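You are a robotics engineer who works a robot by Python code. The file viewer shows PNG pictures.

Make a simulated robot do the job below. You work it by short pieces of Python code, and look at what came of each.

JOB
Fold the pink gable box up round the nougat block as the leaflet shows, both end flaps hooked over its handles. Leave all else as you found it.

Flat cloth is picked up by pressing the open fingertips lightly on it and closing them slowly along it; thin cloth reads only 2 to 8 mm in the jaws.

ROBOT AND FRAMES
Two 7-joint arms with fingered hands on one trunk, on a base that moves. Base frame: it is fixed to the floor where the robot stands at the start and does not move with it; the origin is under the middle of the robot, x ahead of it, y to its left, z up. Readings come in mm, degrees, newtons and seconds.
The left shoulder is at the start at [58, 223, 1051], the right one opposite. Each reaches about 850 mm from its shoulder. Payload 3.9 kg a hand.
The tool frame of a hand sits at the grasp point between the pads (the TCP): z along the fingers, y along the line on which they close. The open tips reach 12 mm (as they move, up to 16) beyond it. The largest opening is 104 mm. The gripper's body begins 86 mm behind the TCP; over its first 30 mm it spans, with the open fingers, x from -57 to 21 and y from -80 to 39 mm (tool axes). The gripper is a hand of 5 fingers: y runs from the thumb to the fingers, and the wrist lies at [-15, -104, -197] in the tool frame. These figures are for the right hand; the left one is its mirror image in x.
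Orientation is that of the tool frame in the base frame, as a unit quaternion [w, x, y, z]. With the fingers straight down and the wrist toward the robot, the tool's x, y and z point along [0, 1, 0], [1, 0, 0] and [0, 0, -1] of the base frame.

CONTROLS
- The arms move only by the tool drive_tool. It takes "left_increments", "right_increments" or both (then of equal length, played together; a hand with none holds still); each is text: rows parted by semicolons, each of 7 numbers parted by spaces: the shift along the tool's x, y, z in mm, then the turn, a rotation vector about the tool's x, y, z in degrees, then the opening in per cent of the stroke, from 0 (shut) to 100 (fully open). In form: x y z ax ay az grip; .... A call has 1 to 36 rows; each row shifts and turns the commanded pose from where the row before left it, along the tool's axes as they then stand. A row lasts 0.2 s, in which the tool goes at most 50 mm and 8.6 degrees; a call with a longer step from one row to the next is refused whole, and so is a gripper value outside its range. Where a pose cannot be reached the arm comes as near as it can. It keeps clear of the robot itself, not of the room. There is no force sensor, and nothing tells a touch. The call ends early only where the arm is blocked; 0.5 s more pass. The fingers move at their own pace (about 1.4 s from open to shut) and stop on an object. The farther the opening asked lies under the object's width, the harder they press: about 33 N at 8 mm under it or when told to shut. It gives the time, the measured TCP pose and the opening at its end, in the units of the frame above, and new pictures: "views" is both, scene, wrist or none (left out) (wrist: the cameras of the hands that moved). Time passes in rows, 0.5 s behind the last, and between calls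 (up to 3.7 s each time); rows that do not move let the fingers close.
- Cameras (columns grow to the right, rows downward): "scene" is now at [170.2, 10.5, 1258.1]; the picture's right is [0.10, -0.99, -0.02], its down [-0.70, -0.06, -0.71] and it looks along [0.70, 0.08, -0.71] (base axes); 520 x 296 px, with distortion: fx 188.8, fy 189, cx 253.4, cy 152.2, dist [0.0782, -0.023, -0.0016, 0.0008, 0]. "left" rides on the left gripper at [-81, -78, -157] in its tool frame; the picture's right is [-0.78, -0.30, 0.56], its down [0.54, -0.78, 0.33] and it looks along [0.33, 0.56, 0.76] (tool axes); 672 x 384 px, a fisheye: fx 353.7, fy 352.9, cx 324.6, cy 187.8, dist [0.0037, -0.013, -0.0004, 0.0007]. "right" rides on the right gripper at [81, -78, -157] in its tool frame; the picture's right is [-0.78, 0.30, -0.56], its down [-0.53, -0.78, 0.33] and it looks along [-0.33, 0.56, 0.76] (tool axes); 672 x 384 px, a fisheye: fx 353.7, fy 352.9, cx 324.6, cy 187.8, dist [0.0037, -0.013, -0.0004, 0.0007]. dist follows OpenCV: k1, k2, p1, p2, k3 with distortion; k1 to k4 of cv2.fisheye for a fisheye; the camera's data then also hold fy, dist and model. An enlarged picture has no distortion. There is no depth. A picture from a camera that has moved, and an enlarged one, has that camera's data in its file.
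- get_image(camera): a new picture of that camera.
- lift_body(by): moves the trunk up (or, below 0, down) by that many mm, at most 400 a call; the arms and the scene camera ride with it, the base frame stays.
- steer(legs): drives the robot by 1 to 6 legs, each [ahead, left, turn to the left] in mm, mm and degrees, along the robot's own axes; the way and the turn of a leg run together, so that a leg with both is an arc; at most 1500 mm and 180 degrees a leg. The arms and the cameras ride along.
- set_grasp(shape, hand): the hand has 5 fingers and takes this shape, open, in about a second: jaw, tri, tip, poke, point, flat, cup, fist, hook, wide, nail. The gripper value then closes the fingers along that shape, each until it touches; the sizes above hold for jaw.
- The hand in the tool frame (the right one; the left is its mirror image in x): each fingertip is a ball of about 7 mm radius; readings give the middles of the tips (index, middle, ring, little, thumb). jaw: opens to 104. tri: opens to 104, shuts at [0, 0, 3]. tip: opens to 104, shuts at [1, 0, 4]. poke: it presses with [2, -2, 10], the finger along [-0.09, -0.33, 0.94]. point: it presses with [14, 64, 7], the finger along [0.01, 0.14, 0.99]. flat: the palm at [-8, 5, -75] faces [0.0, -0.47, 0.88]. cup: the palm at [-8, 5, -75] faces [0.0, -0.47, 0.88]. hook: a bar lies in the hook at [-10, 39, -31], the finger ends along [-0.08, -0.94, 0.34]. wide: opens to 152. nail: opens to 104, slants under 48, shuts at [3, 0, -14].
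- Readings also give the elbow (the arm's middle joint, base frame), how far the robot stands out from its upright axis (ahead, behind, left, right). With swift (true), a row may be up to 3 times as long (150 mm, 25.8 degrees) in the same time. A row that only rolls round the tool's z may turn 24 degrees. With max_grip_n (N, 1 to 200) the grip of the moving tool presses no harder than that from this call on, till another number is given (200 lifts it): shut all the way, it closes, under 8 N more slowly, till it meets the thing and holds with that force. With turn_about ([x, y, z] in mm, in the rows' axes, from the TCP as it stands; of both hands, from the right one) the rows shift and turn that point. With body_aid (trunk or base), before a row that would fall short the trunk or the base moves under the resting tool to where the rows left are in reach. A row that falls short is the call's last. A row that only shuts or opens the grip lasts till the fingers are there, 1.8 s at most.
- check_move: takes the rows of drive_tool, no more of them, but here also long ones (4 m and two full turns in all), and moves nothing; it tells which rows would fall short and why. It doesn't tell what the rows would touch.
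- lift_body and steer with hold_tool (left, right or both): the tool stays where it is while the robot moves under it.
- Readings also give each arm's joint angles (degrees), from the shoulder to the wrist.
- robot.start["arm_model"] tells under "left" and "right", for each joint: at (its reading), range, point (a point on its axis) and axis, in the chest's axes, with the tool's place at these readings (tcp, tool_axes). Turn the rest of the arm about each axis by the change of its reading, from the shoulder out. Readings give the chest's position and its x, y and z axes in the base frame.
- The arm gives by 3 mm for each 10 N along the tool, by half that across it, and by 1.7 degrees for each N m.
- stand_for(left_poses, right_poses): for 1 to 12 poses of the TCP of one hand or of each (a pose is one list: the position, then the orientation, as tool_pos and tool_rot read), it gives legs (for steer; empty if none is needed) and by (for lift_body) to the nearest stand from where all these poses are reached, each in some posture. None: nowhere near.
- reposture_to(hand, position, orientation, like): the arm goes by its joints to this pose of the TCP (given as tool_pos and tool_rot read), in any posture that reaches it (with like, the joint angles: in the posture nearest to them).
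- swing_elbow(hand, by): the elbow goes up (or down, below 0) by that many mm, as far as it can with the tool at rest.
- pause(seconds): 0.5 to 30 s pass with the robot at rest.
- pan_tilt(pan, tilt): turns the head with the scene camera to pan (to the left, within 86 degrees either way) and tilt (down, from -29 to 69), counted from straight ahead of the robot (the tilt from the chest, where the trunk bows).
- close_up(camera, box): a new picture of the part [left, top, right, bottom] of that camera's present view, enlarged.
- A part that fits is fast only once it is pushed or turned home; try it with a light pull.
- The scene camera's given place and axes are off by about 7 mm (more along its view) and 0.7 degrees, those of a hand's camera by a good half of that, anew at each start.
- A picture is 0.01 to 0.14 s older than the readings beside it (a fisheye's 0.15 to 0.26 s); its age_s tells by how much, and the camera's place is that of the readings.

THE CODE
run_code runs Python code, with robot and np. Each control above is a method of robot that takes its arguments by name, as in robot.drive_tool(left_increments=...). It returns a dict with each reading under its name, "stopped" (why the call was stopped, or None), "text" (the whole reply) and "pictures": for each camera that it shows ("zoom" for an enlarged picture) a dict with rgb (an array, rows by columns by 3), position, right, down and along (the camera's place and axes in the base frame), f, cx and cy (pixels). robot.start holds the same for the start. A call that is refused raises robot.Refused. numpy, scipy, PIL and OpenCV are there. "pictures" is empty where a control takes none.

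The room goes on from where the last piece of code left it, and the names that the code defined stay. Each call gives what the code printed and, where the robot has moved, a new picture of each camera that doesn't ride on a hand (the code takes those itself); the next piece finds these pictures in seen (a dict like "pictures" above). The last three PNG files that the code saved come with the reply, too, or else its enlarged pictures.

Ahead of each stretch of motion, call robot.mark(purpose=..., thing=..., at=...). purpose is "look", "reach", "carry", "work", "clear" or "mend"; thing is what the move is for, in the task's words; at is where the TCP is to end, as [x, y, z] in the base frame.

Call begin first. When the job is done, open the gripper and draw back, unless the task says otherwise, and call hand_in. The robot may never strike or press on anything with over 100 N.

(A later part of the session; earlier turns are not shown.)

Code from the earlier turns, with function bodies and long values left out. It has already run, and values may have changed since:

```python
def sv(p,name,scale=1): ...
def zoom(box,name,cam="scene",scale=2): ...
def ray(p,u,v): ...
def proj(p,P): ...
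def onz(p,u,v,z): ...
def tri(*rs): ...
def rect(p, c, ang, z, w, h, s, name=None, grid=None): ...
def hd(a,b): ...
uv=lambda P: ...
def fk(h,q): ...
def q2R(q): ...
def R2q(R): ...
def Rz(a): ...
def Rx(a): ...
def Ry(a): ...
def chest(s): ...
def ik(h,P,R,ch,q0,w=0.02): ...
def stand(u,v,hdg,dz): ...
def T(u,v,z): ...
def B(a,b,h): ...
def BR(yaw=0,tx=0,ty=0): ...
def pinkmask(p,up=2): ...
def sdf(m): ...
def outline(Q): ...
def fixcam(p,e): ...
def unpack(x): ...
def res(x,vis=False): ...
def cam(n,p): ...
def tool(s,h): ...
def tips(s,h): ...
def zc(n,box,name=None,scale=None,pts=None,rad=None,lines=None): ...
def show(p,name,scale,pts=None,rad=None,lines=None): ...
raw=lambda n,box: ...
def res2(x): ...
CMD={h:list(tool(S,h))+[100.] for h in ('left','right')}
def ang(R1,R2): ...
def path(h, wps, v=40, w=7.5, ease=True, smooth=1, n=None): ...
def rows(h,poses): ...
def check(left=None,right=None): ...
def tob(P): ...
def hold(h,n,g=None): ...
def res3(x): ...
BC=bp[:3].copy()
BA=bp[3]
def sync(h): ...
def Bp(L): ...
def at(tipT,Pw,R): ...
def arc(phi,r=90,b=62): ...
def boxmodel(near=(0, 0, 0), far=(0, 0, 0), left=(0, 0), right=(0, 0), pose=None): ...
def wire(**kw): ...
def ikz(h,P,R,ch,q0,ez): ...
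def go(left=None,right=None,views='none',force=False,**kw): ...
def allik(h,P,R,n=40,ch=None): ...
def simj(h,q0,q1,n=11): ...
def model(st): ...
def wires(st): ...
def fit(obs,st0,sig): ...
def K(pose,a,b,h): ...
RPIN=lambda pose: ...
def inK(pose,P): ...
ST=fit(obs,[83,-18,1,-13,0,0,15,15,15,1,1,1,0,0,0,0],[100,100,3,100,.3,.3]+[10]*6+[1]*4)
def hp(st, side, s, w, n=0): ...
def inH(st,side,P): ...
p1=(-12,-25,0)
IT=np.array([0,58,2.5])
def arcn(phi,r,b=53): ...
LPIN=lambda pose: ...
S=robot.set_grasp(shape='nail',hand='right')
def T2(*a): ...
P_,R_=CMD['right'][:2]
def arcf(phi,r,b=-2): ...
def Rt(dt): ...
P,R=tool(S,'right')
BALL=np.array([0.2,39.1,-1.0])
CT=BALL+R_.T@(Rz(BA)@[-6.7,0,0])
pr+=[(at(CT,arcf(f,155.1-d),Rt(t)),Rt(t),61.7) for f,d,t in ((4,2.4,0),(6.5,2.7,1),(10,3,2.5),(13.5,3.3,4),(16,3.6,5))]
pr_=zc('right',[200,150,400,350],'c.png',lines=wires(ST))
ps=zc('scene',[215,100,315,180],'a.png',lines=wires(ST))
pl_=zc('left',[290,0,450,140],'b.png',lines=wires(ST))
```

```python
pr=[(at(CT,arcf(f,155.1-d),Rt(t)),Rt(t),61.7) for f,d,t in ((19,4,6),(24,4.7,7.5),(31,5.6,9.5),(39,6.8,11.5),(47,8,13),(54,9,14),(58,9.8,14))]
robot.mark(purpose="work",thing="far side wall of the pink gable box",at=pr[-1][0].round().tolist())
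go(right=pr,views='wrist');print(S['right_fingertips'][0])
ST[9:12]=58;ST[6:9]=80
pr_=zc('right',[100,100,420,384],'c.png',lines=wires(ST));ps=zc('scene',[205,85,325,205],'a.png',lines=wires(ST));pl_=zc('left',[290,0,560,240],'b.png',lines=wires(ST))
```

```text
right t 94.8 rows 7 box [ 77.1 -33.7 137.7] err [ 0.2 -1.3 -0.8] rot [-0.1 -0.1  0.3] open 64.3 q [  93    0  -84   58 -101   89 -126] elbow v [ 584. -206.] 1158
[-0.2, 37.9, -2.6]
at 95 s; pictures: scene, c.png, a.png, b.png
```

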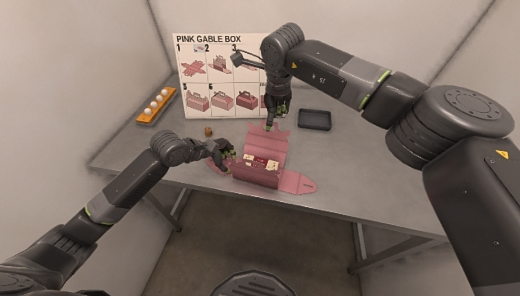

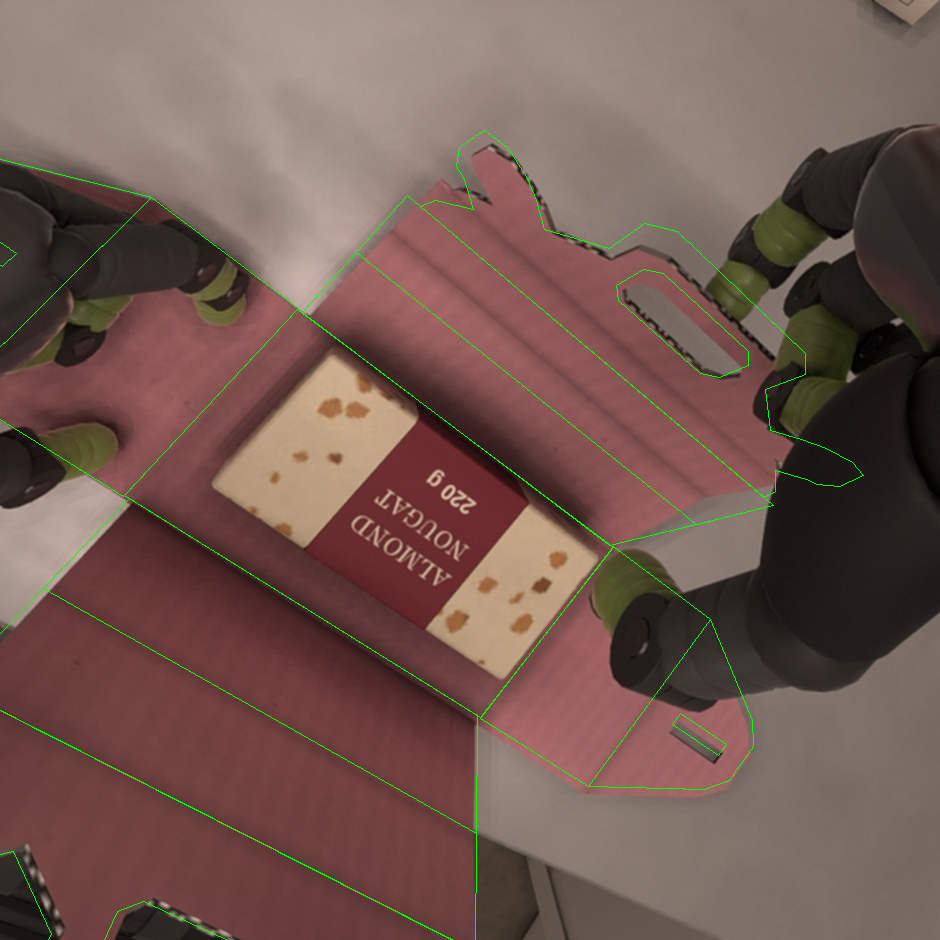

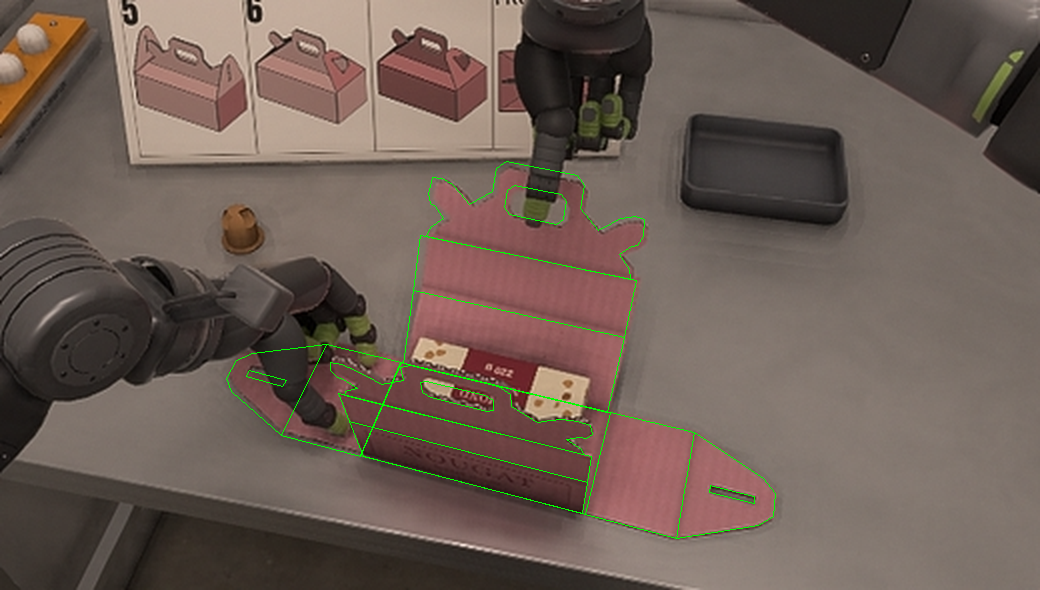

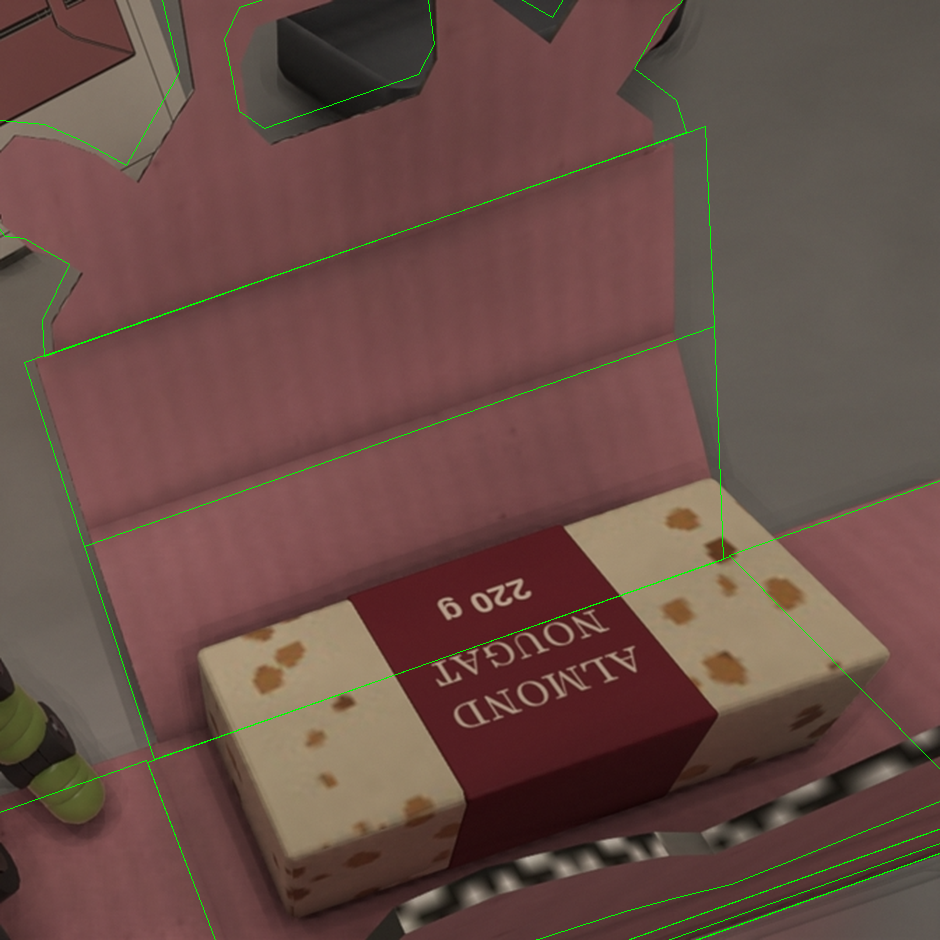

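```python
seq=((64,10.5,15),(73,11.5,16),(83,12.5,17),(93,13,17),(103,13.5,17),(111,14,17),(117,14.5,17),(120,15,17),(120,15,17),(115,14,17),(106,13,16),(96,12,14),(86,11,11),(77,10,8),(70,9,6))
pr=[(at(CT,arcf(f,155.1-d),Rt(t)),Rt(t),61.7) for f,d,t in seq]
q=S['right_joint angles']
for p,R,g in pr[::2]:
    q,e,pts=ik('right',p,R,chest(S),q);print(np.round(q),round(e,1),inK(p1,p+R@np.array([0,-40,-3])).round(),inK(p1,p+R@np.array([81,-78,-157])).round())
robot.mark(purpose="work",thing="far side wall of the pink gable box",at=pr[7][0].round().tolist())
go(right=pr,views='wrist');print(S['right_fingertips'][0])
ST[9:12]=[66,72,76]
pr_=zc('right',[100,100,420,384],'c.png',lines=wires(ST));ps=zc('scene',[205,85,325,205],'a.png',lines=wires(ST));pl_=zc('left',[290,0,600,280],'b.png',lines=wires(ST))
```

```text
[  93.    0.  -84.   60. -100.   90. -125.] 0.0 [ 42. -12. 167.] [ 69.  73. 321.]
[  94.    3.  -83.   71.  -98.   94. -117.] 0.0 [ -3. -12. 181.] [ 29.  74. 334.]
[  93.    6.  -83.   83.  -98.   95. -107.] 0.0 [-52. -12. 177.] [-20.  74. 330.]
[  91.    7.  -83.   91.  -98.   95. -101.] 0.0 [-84. -12. 165.] [-52.  74. 317.]
[ 91.   7. -84.  92. -99.  95. -99.] 0.0 [-90. -12. 161.] [-58.  74. 313.]
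[  93.    6.  -83.   86.  -98.   95. -105.] 0.0 [-60. -12. 175.] [-31.  73. 328.]
[  94.    6.  -84.   80. -102.   92. -110.] 0.0 [-14. -13. 176.] [  2.  71. 333.]
[  94.    5.  -85.   76. -107.   87. -114.] 0.0 [ 24. -13. 164.] [ 26.  69. 323.]
right t 98.3 rows 15 box [ 49.5 -31.6 149.3] err [1.4 1.  0.9] rot [ 0.1 -0.3  0.2] open 64.3 q [  94    5  -85   76 -107   88 -114] elbow v [ 581. -239.] 1162
[-0.3, 39.0, -2.2]
at 98 s; pictures: scene, c.png, a.png, b.png
```

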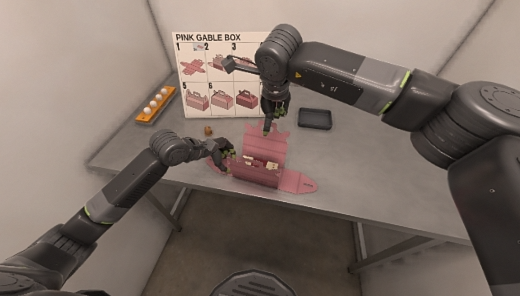

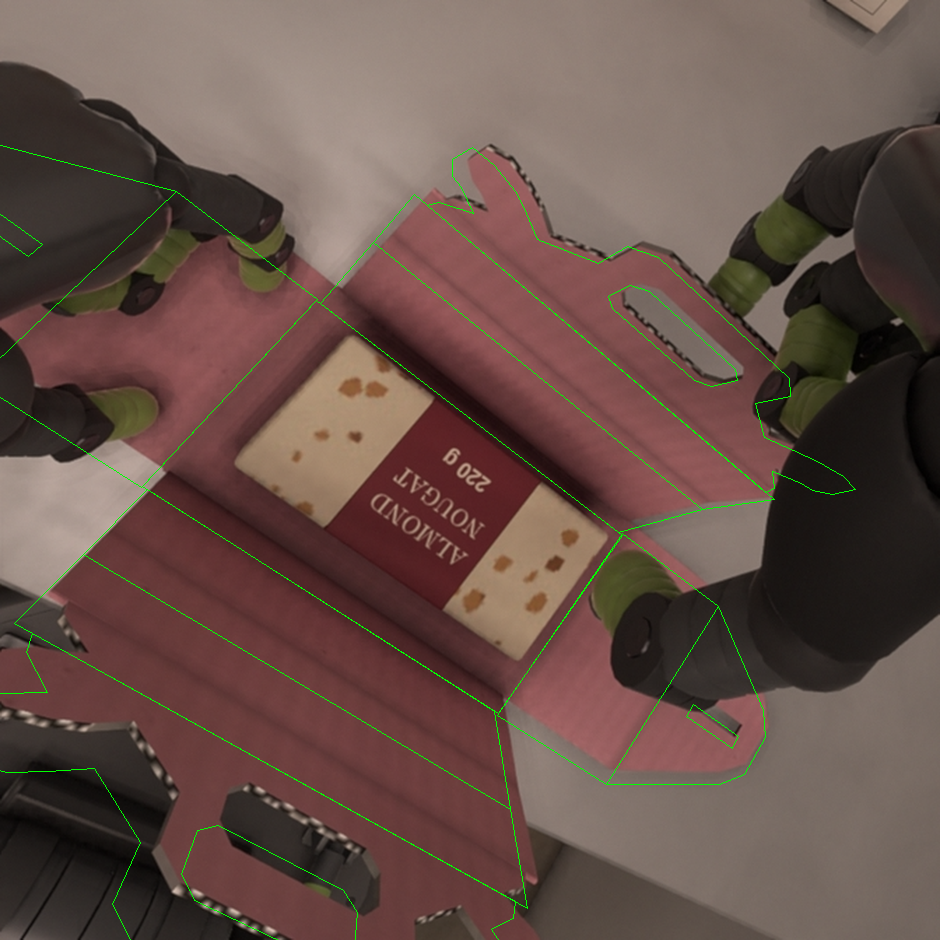

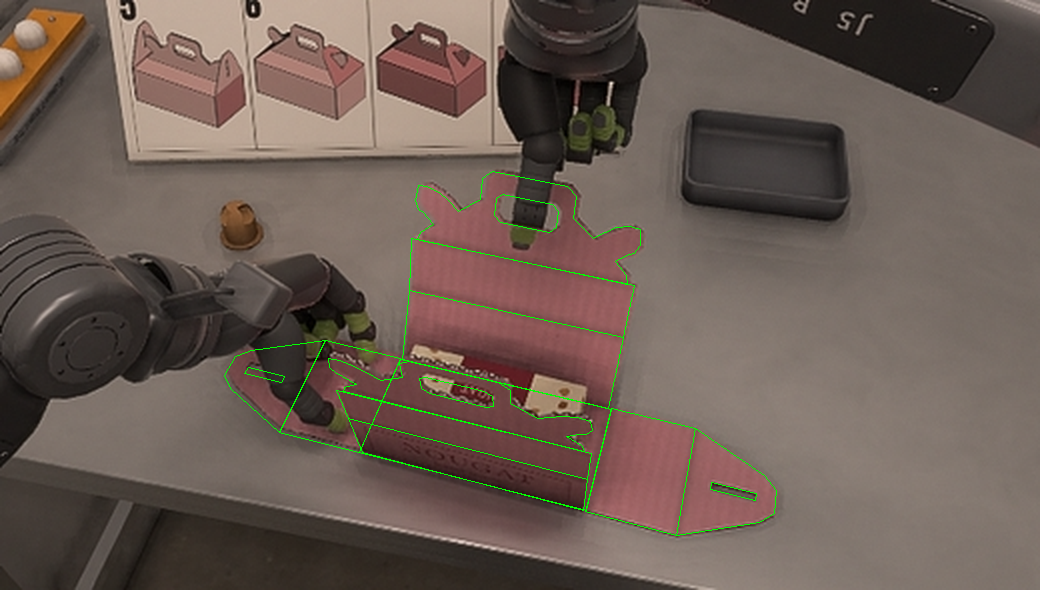

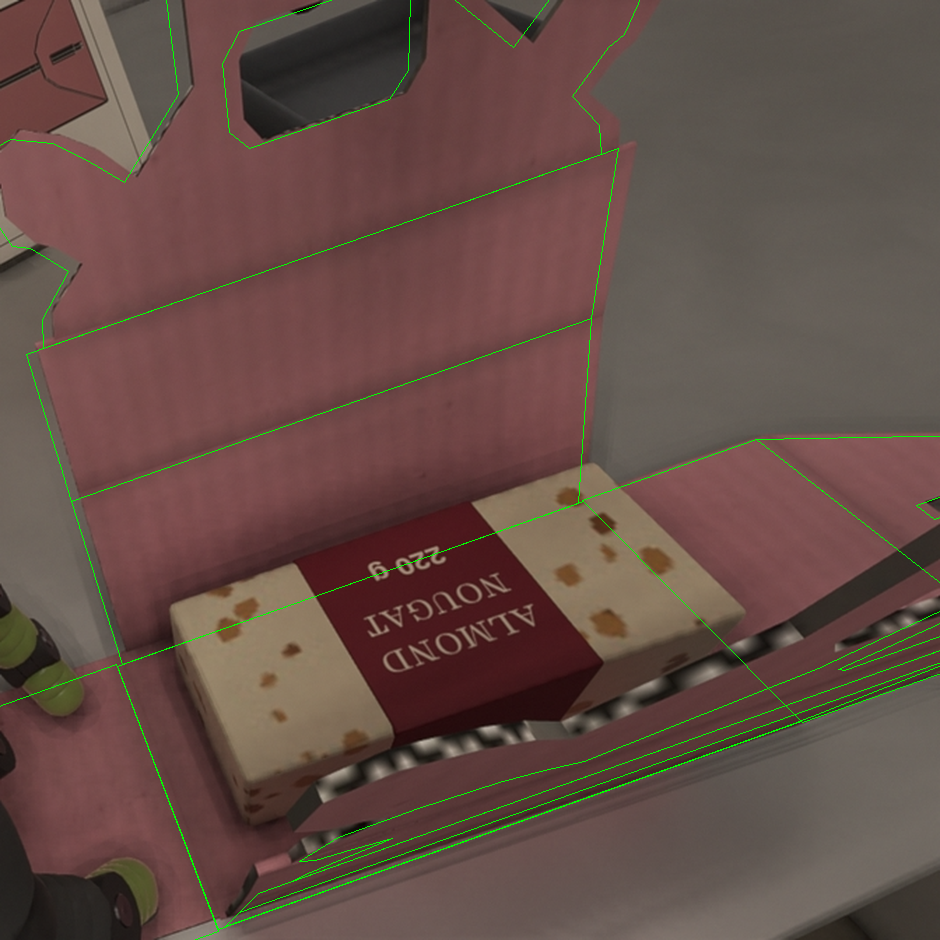

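```python
sync('right')
RG=BR(0,18)
pr=path('right',[(at(CT,arcf(62,150),Rt(5)),Rt(5),61.7),(K(p1,82,2,176),RG,61.7)],v=18,ease=False)
robot.mark(purpose="reach",thing="both handles of the pink gable box",at=K(p1,0,5,106).round().tolist())
go(right=pr)
S=robot.set_grasp(shape='jaw',hand='right');sync('right');CMD['right'][2]=100
print(inK(p1,tips(S,'right')).round(1))
ST[9:12]=[66,68,70]
pr_=zc('right',[40,100,420,384],'c.png');ps=zc('scene',[215,105,325,205],'a.png');pl_=zc('left',[290,0,672,384],'b.png')
```

```text
right t 99.8 rows 4 box [ 67.1 -25.3 175.4] err [-2.9 -2.3 -0.6] rot [-0.1  0.1 -0.2] open 64.2 q [  97    2  -84   70 -107   91 -109] elbow v [ 583. -220.] 1177
[[133.2   6.5 153.8]
 [128.4 -11.  153.8]
 [125.9 -27.6 157.4]
 [127.3 -42.2 173.6]
 [ 22.2  -0.3 190.6]]
at 101 s; pictures: scene, c.png, a.png, b.png
```

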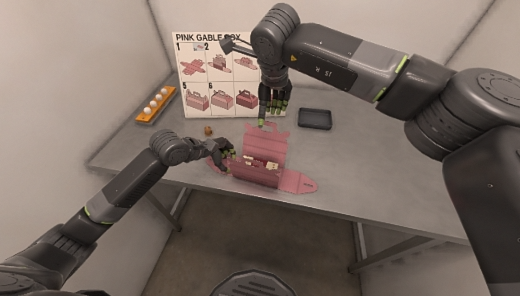

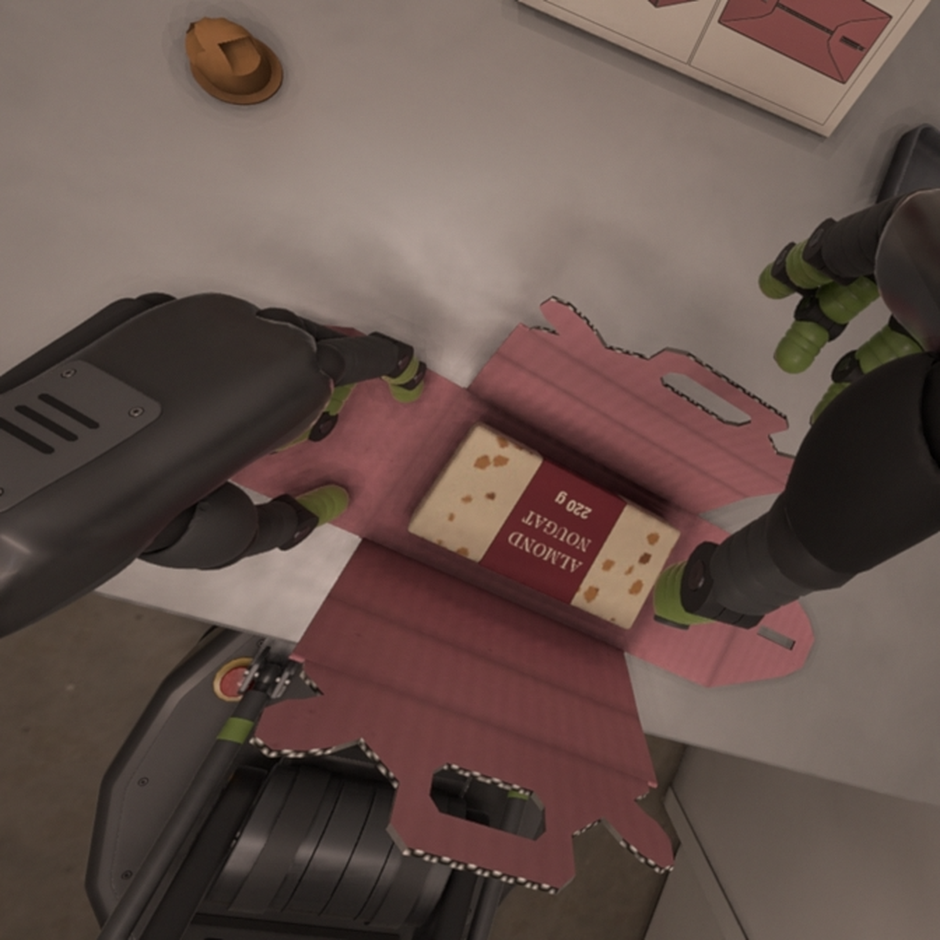

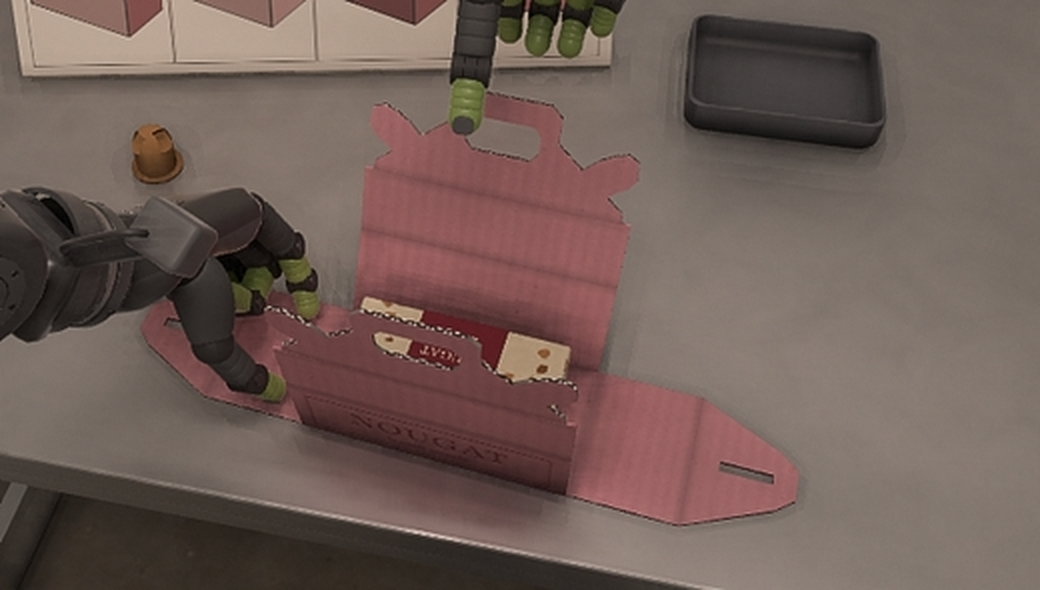

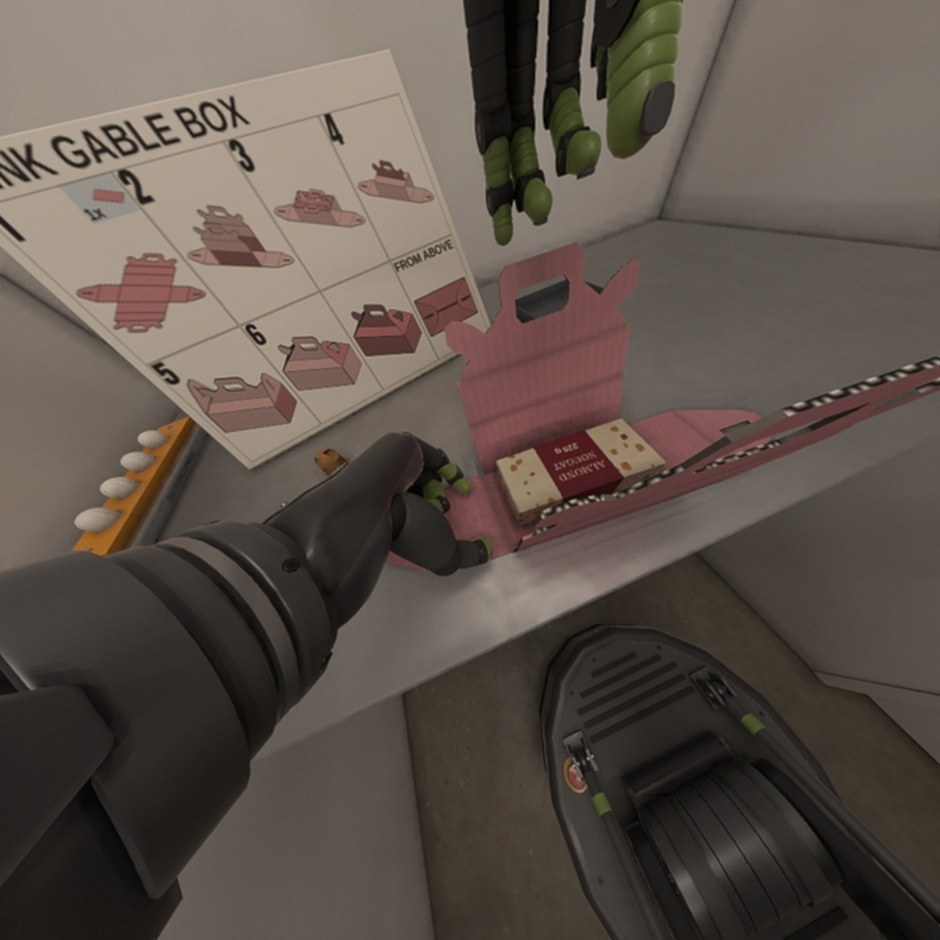

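```python
obs=[(ps,2,[('right1',0,(704,398)),('right1',5,(680,525)),('right1',2,(799,475)),('right1',3,(796,501)),('floor',2,(568,494)),('floor',3,(302,422)),('far1',1,(364,169)),('far1',2,(631,224)),('far2',14,(556,106)),('near1',1,(274,348)),('near1',2,(577,427)),('near2',13,(360,311)),('near2',14,(472,338)),('far0',2,(617,288))]),
(pr_,1.4,[('floor',0,(468,389)),('floor',3,(361,538)),('floor',2,(624,653)),('right1',5,(708,686)),('far1',1,(521,324)),('near1',1,(290,657)),('near1',2,(656,785)),('near2',13,(405,850)),('near2',14,(556,887))]),
(pl_,1.4,[('far1',1,(458,381)),('far1',2,(631,321)),('far2',13,(506,266)),('far2',14,(578,243))])]
ST=fit(obs,ST,[20,20,3,20,.3,.3]+[20]*6+[1]*4)
m=model(ST);print(inK(p1,m['far2'][[13,14]]).round(),inK(p1,m['near2'][[13,14]]).round())
for q in ((478,423),(680,535),(629,631),(408,529)): print(inK(p1,onz(pr_,q[0]/1.4,q[1]/1.4,BC[2]+31)).round())
show(ps,'a.png',2,lines=wires(ST));show(pr_,'c.png',1.4,lines=wires(ST))
```

```text
pose [-11.3 -26.2  -0.   -0.7  -0.   -0. ] near [72.5 89.9 82.3] far [65.2 72.5 75.4] left [0.  0.7] right [ 0.  -0.3] maxres 3.4
[[ 92.  21. 147.]
 [ 91. -26. 147.]] [[-65.  23. 153.]
 [-65. -24. 153.]]
[32. 60. 31.]
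[ 28. -60.  31.]
[-24. -59.  31.]
[-21.  60.  31.]
at 101 s; pictures: a.png, c.png
```

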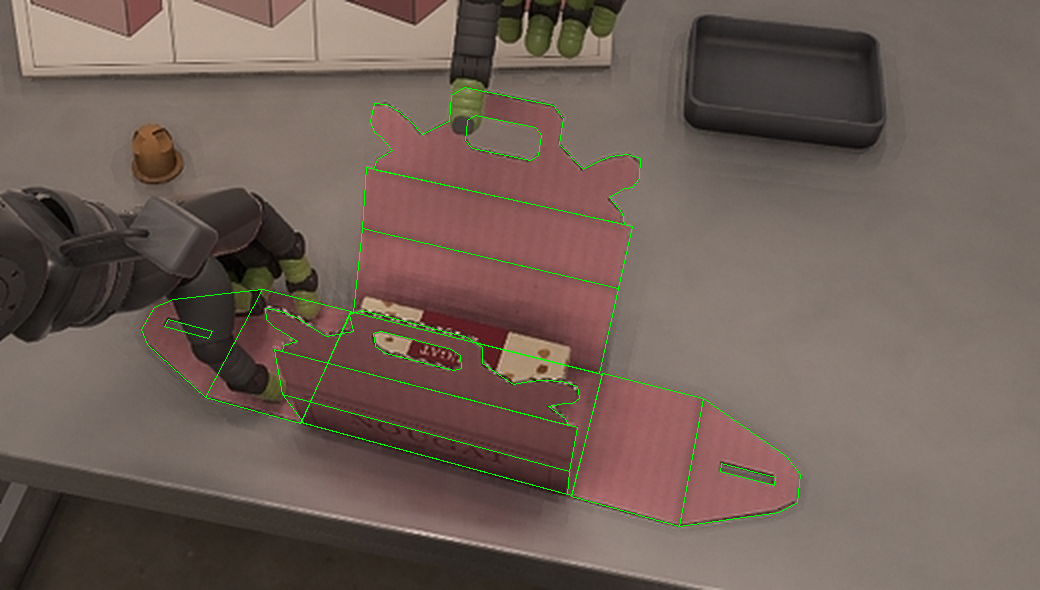

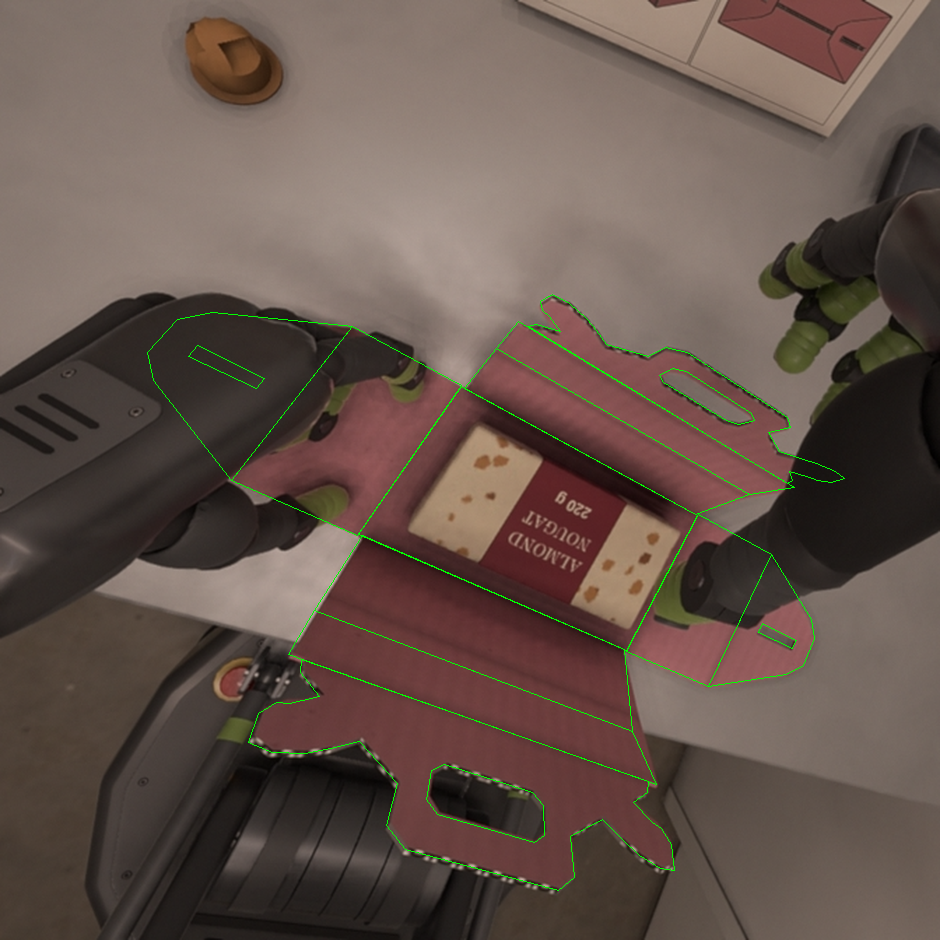

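```python
p1=(ST[0],ST[1],ST[3])
FP=np.array([0,59,3.])
def Rb(t): return BR(p1[2],t)
wp=[(at(FP,K(p1,a,4,h),Rb(t)),Rb(t),100) for a,h,t in ((116,122,24),(99,103,28),(70,108,31),(45,112,33),(21,112,33),(27,111,21),(37,108,9),(43,105,0))]
pr=path('right',wp,v=22,w=7)
for p,R,g in pr: print(inK(p1,p+R@FP).round(),inK(p1,p+R@np.array([0,-60,2])).round(),inK(p1,p+R@np.array([81,-78,-157])).round())
robot.mark(purpose="reach",thing="both handles of the pink gable box",at=pr[-1][0].round().tolist())
go(right=pr,views='wrist')
ST[9:12]=[88,95,97]
pr_=zc('right',[40,60,420,384],'c.png');ps=zc('scene',[205,95,325,205],'a.png');pl_=zc('left',[290,0,672,384],'b.png')
```

```text
[125.   3. 139.] [ 14.   2. 182.] [ 52.  83. 337.]
[112.   4. 120.] [  4.   4. 171.] [ 54.  85. 323.]
[ 94.   4. 108.] [-10.   4. 166.] [ 49.  85. 314.]
[ 73.   4. 107.] [-29.   4. 169.] [ 37.  85. 315.]
[ 50.   4. 110.] [-49.   4. 175.] [ 21.  85. 319.]
[ 32.   4. 111.] [-67.   4. 176.] [  4.  85. 319.]
[ 25.   4. 111.] [-79.   4. 168.] [-19.  85. 317.]
[ 28.   4. 111.] [-83.   4. 155.] [-41.  85. 310.]
[ 33.   4. 109.] [-82.   4. 140.] [-60.  85. 299.]
[ 38.   4. 108.] [-80.   4. 125.] [-77.  85. 285.]
[ 41.   4. 107.] [-78.   4. 113.] [-89.  85. 272.]
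[ 43.   4. 105.] [-76.   4. 106.] [-94.  85. 265.]
right t 104.4 rows 12 box [-27.5 -23.7 108.8] err [-0.2 -1.7  0.8] rot [-0.2  0.1  0.1] open 98.0 q [  93    4  -95  104 -128   94  -75] elbow v [ 583. -236.] 1152
at 104 s; pictures: scene, c.png, a.png, b.png
```

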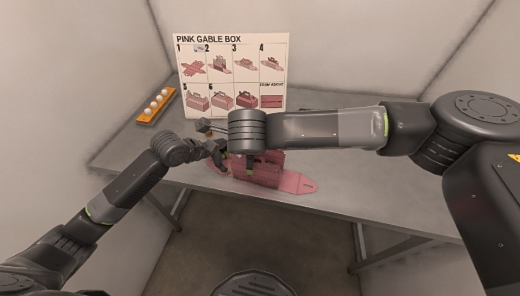

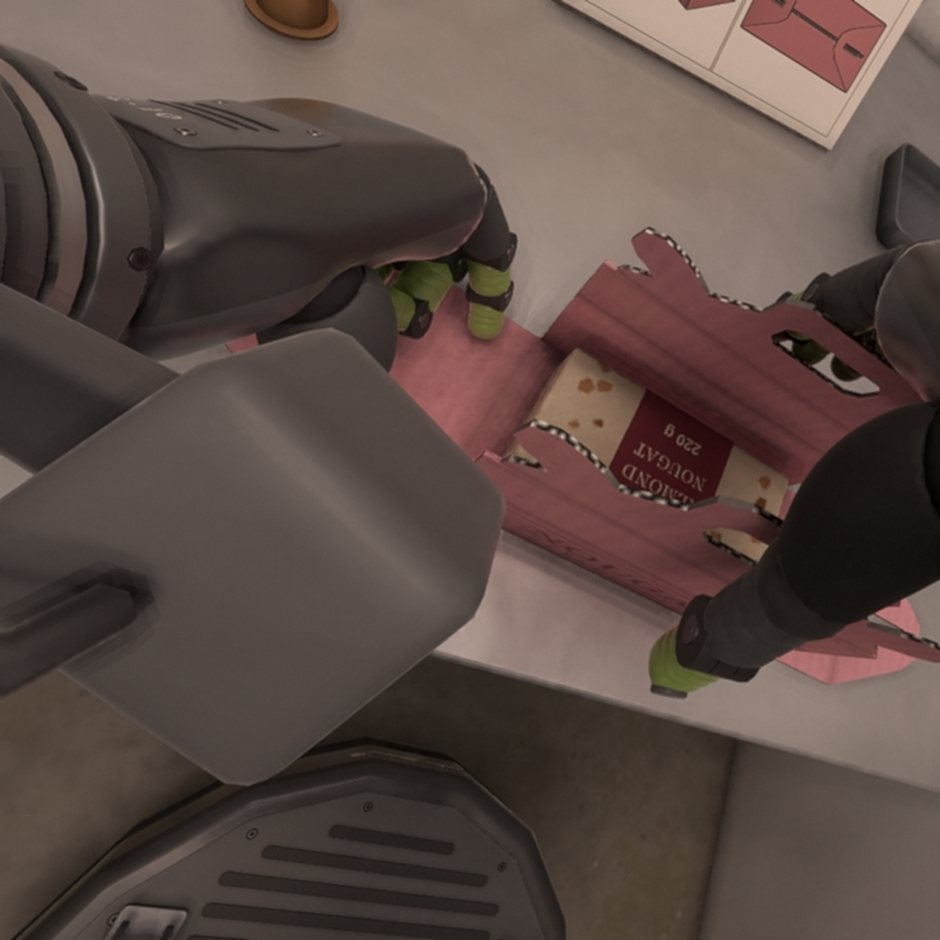

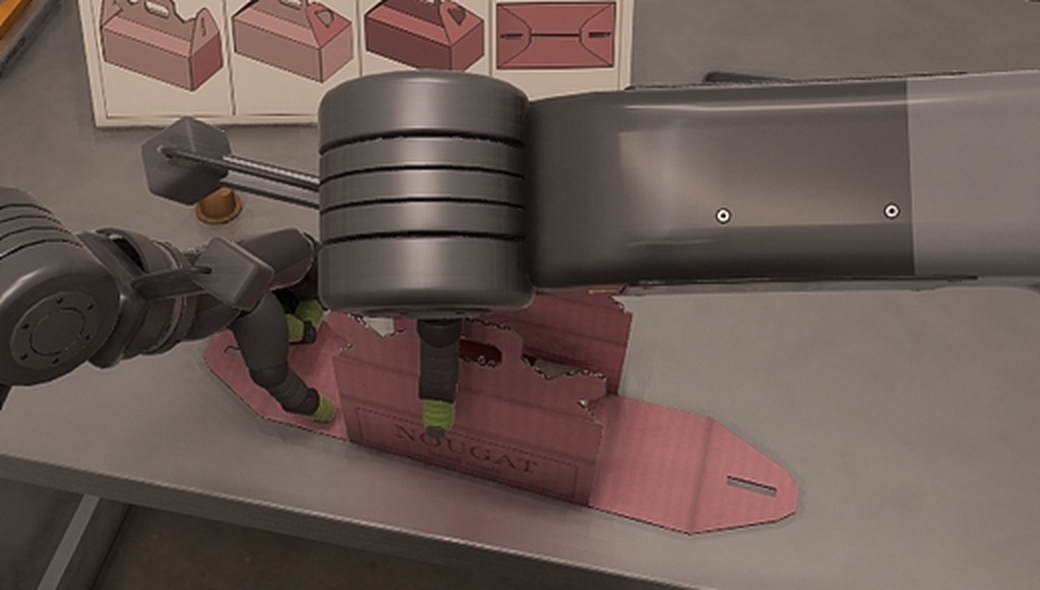

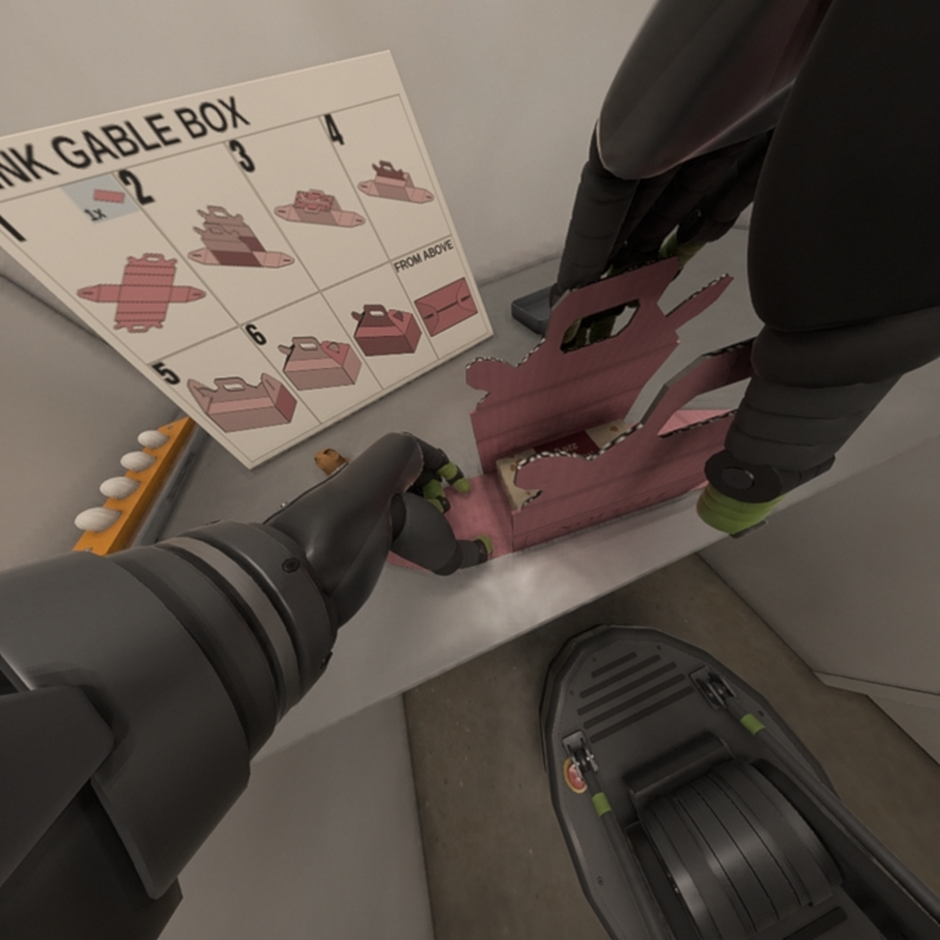

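```python
sync('right');sync('left')
n=9
pr=[(K(p1,-16*(1-t),4,108-6*t**1.5),Rb(0),100*(1-t)) for t in np.linspace(0,1,n+1)[1:]]
pr+=[pr[-1]]*2
RL=BR(0,3,-50)
pl=path('left',[(CMD['left'][0]+[0,0,20],CMD['left'][1],50),(at(IT,B(22,140,52),BR(0,1,-40)),BR(0,1,-40),85),(at(IT,B(25,192,48),RL),RL,100)],n=8)
pl=hold('left',3)+pl
robot.mark(purpose="work",thing="both handles of the pink gable box",at=pr[-1][0].round().tolist())
go(pl,pr,views='wrist');print(S['right_fingertips'],inK(p1,tips(S,'right')).round(1))
ST[6:12]=[104,132,90,104,132,90]
pr_=zc('right',[100,100,420,384],'c.png',lines=wires(ST));ps=zc('scene',[205,105,325,205],'a.png',lines=wires(ST));pl_=zc('left',[280,0,600,280],'b.png',lines=wires(ST))
```

```text
left t 107.9 rows 11 box [-35.1 194.3  44.4] err [-2.2  0.4 -8.3] rot [-0.3  0.2  0.2] open 103.2 q [  4  49   3  99  94 -61  12] elbow v [286. 467.] 949
right t 107.9 rows 11 box [ -9.5 -21.3 102. ] err [ 1.8  0.9 -0. ] rot [ 0.2 -0.   0.2] open 9.3 q [  91    4  -95  100 -129   93  -78] elbow v [ 579. -234.] 1147
[[6.2, 10.1, 3.1], [-10.6, 9.9, 1.8], [-27.2, 9.3, -0.6], [-42.6, 13.1, -12.5], [2.0, -0.8, -1.3]] [[ 11.9  11.1  98.8]
 [ 11.6  -5.7 100.1]
 [ 11.  -22.3 102.5]
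 [ 14.8 -37.7 114.4]
 [  1.    6.9 103.3]]
at 108 s; pictures: scene, c.png, a.png, b.png
```

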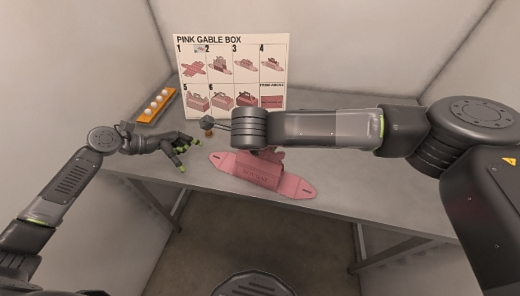

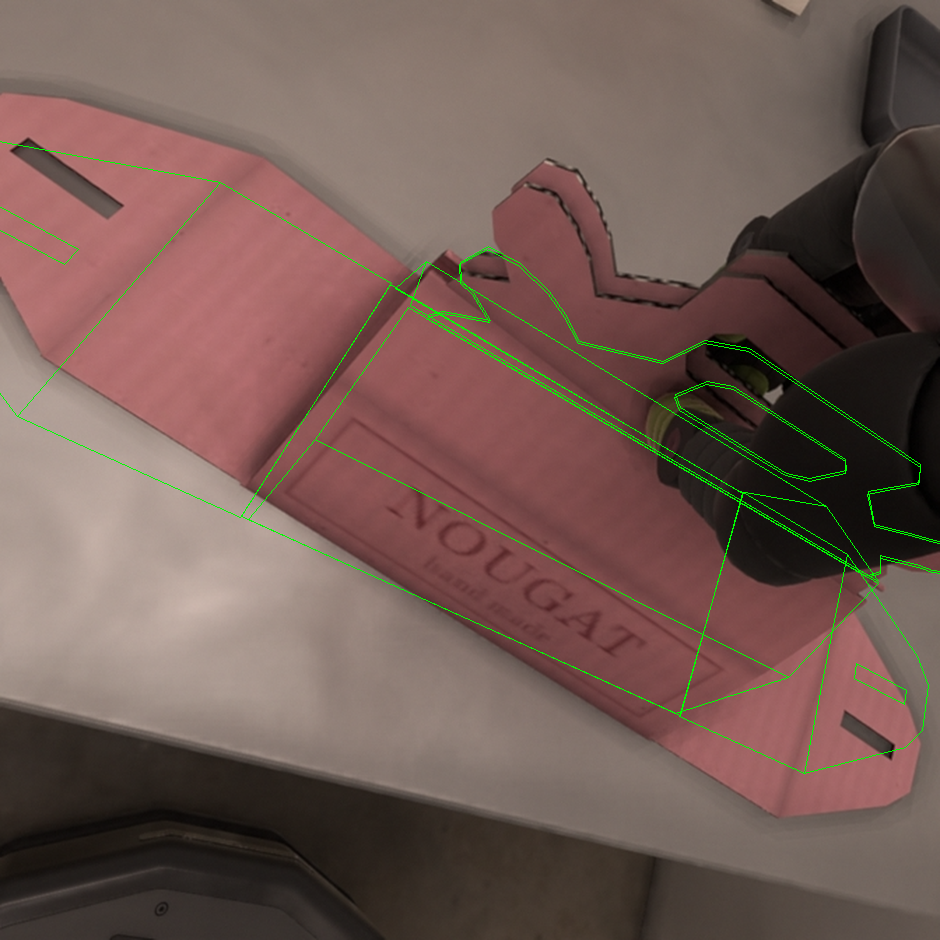

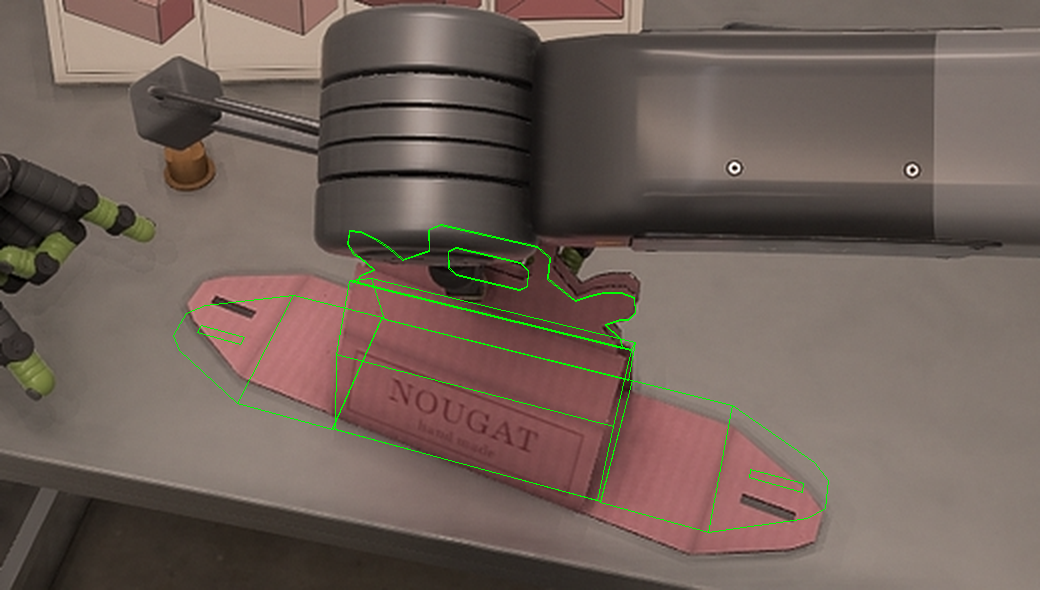

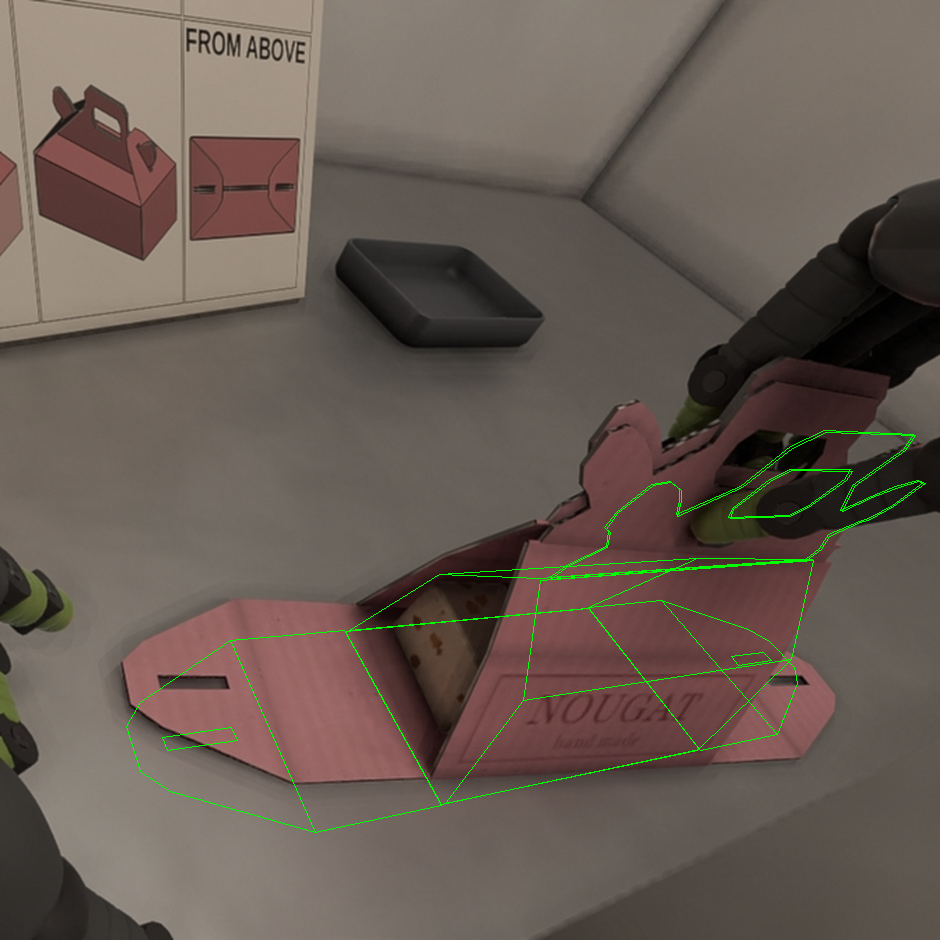

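```python
sync('left');sync('right')
pl_=zc('left',[315,95,560,275],'b.png');pr_=zc('right',[120,110,420,384],'c.png');ps=zc('scene',[215,125,320,205],'a.png')
```

```text
at 108 s; pictures: b.png, c.png, a.png
```

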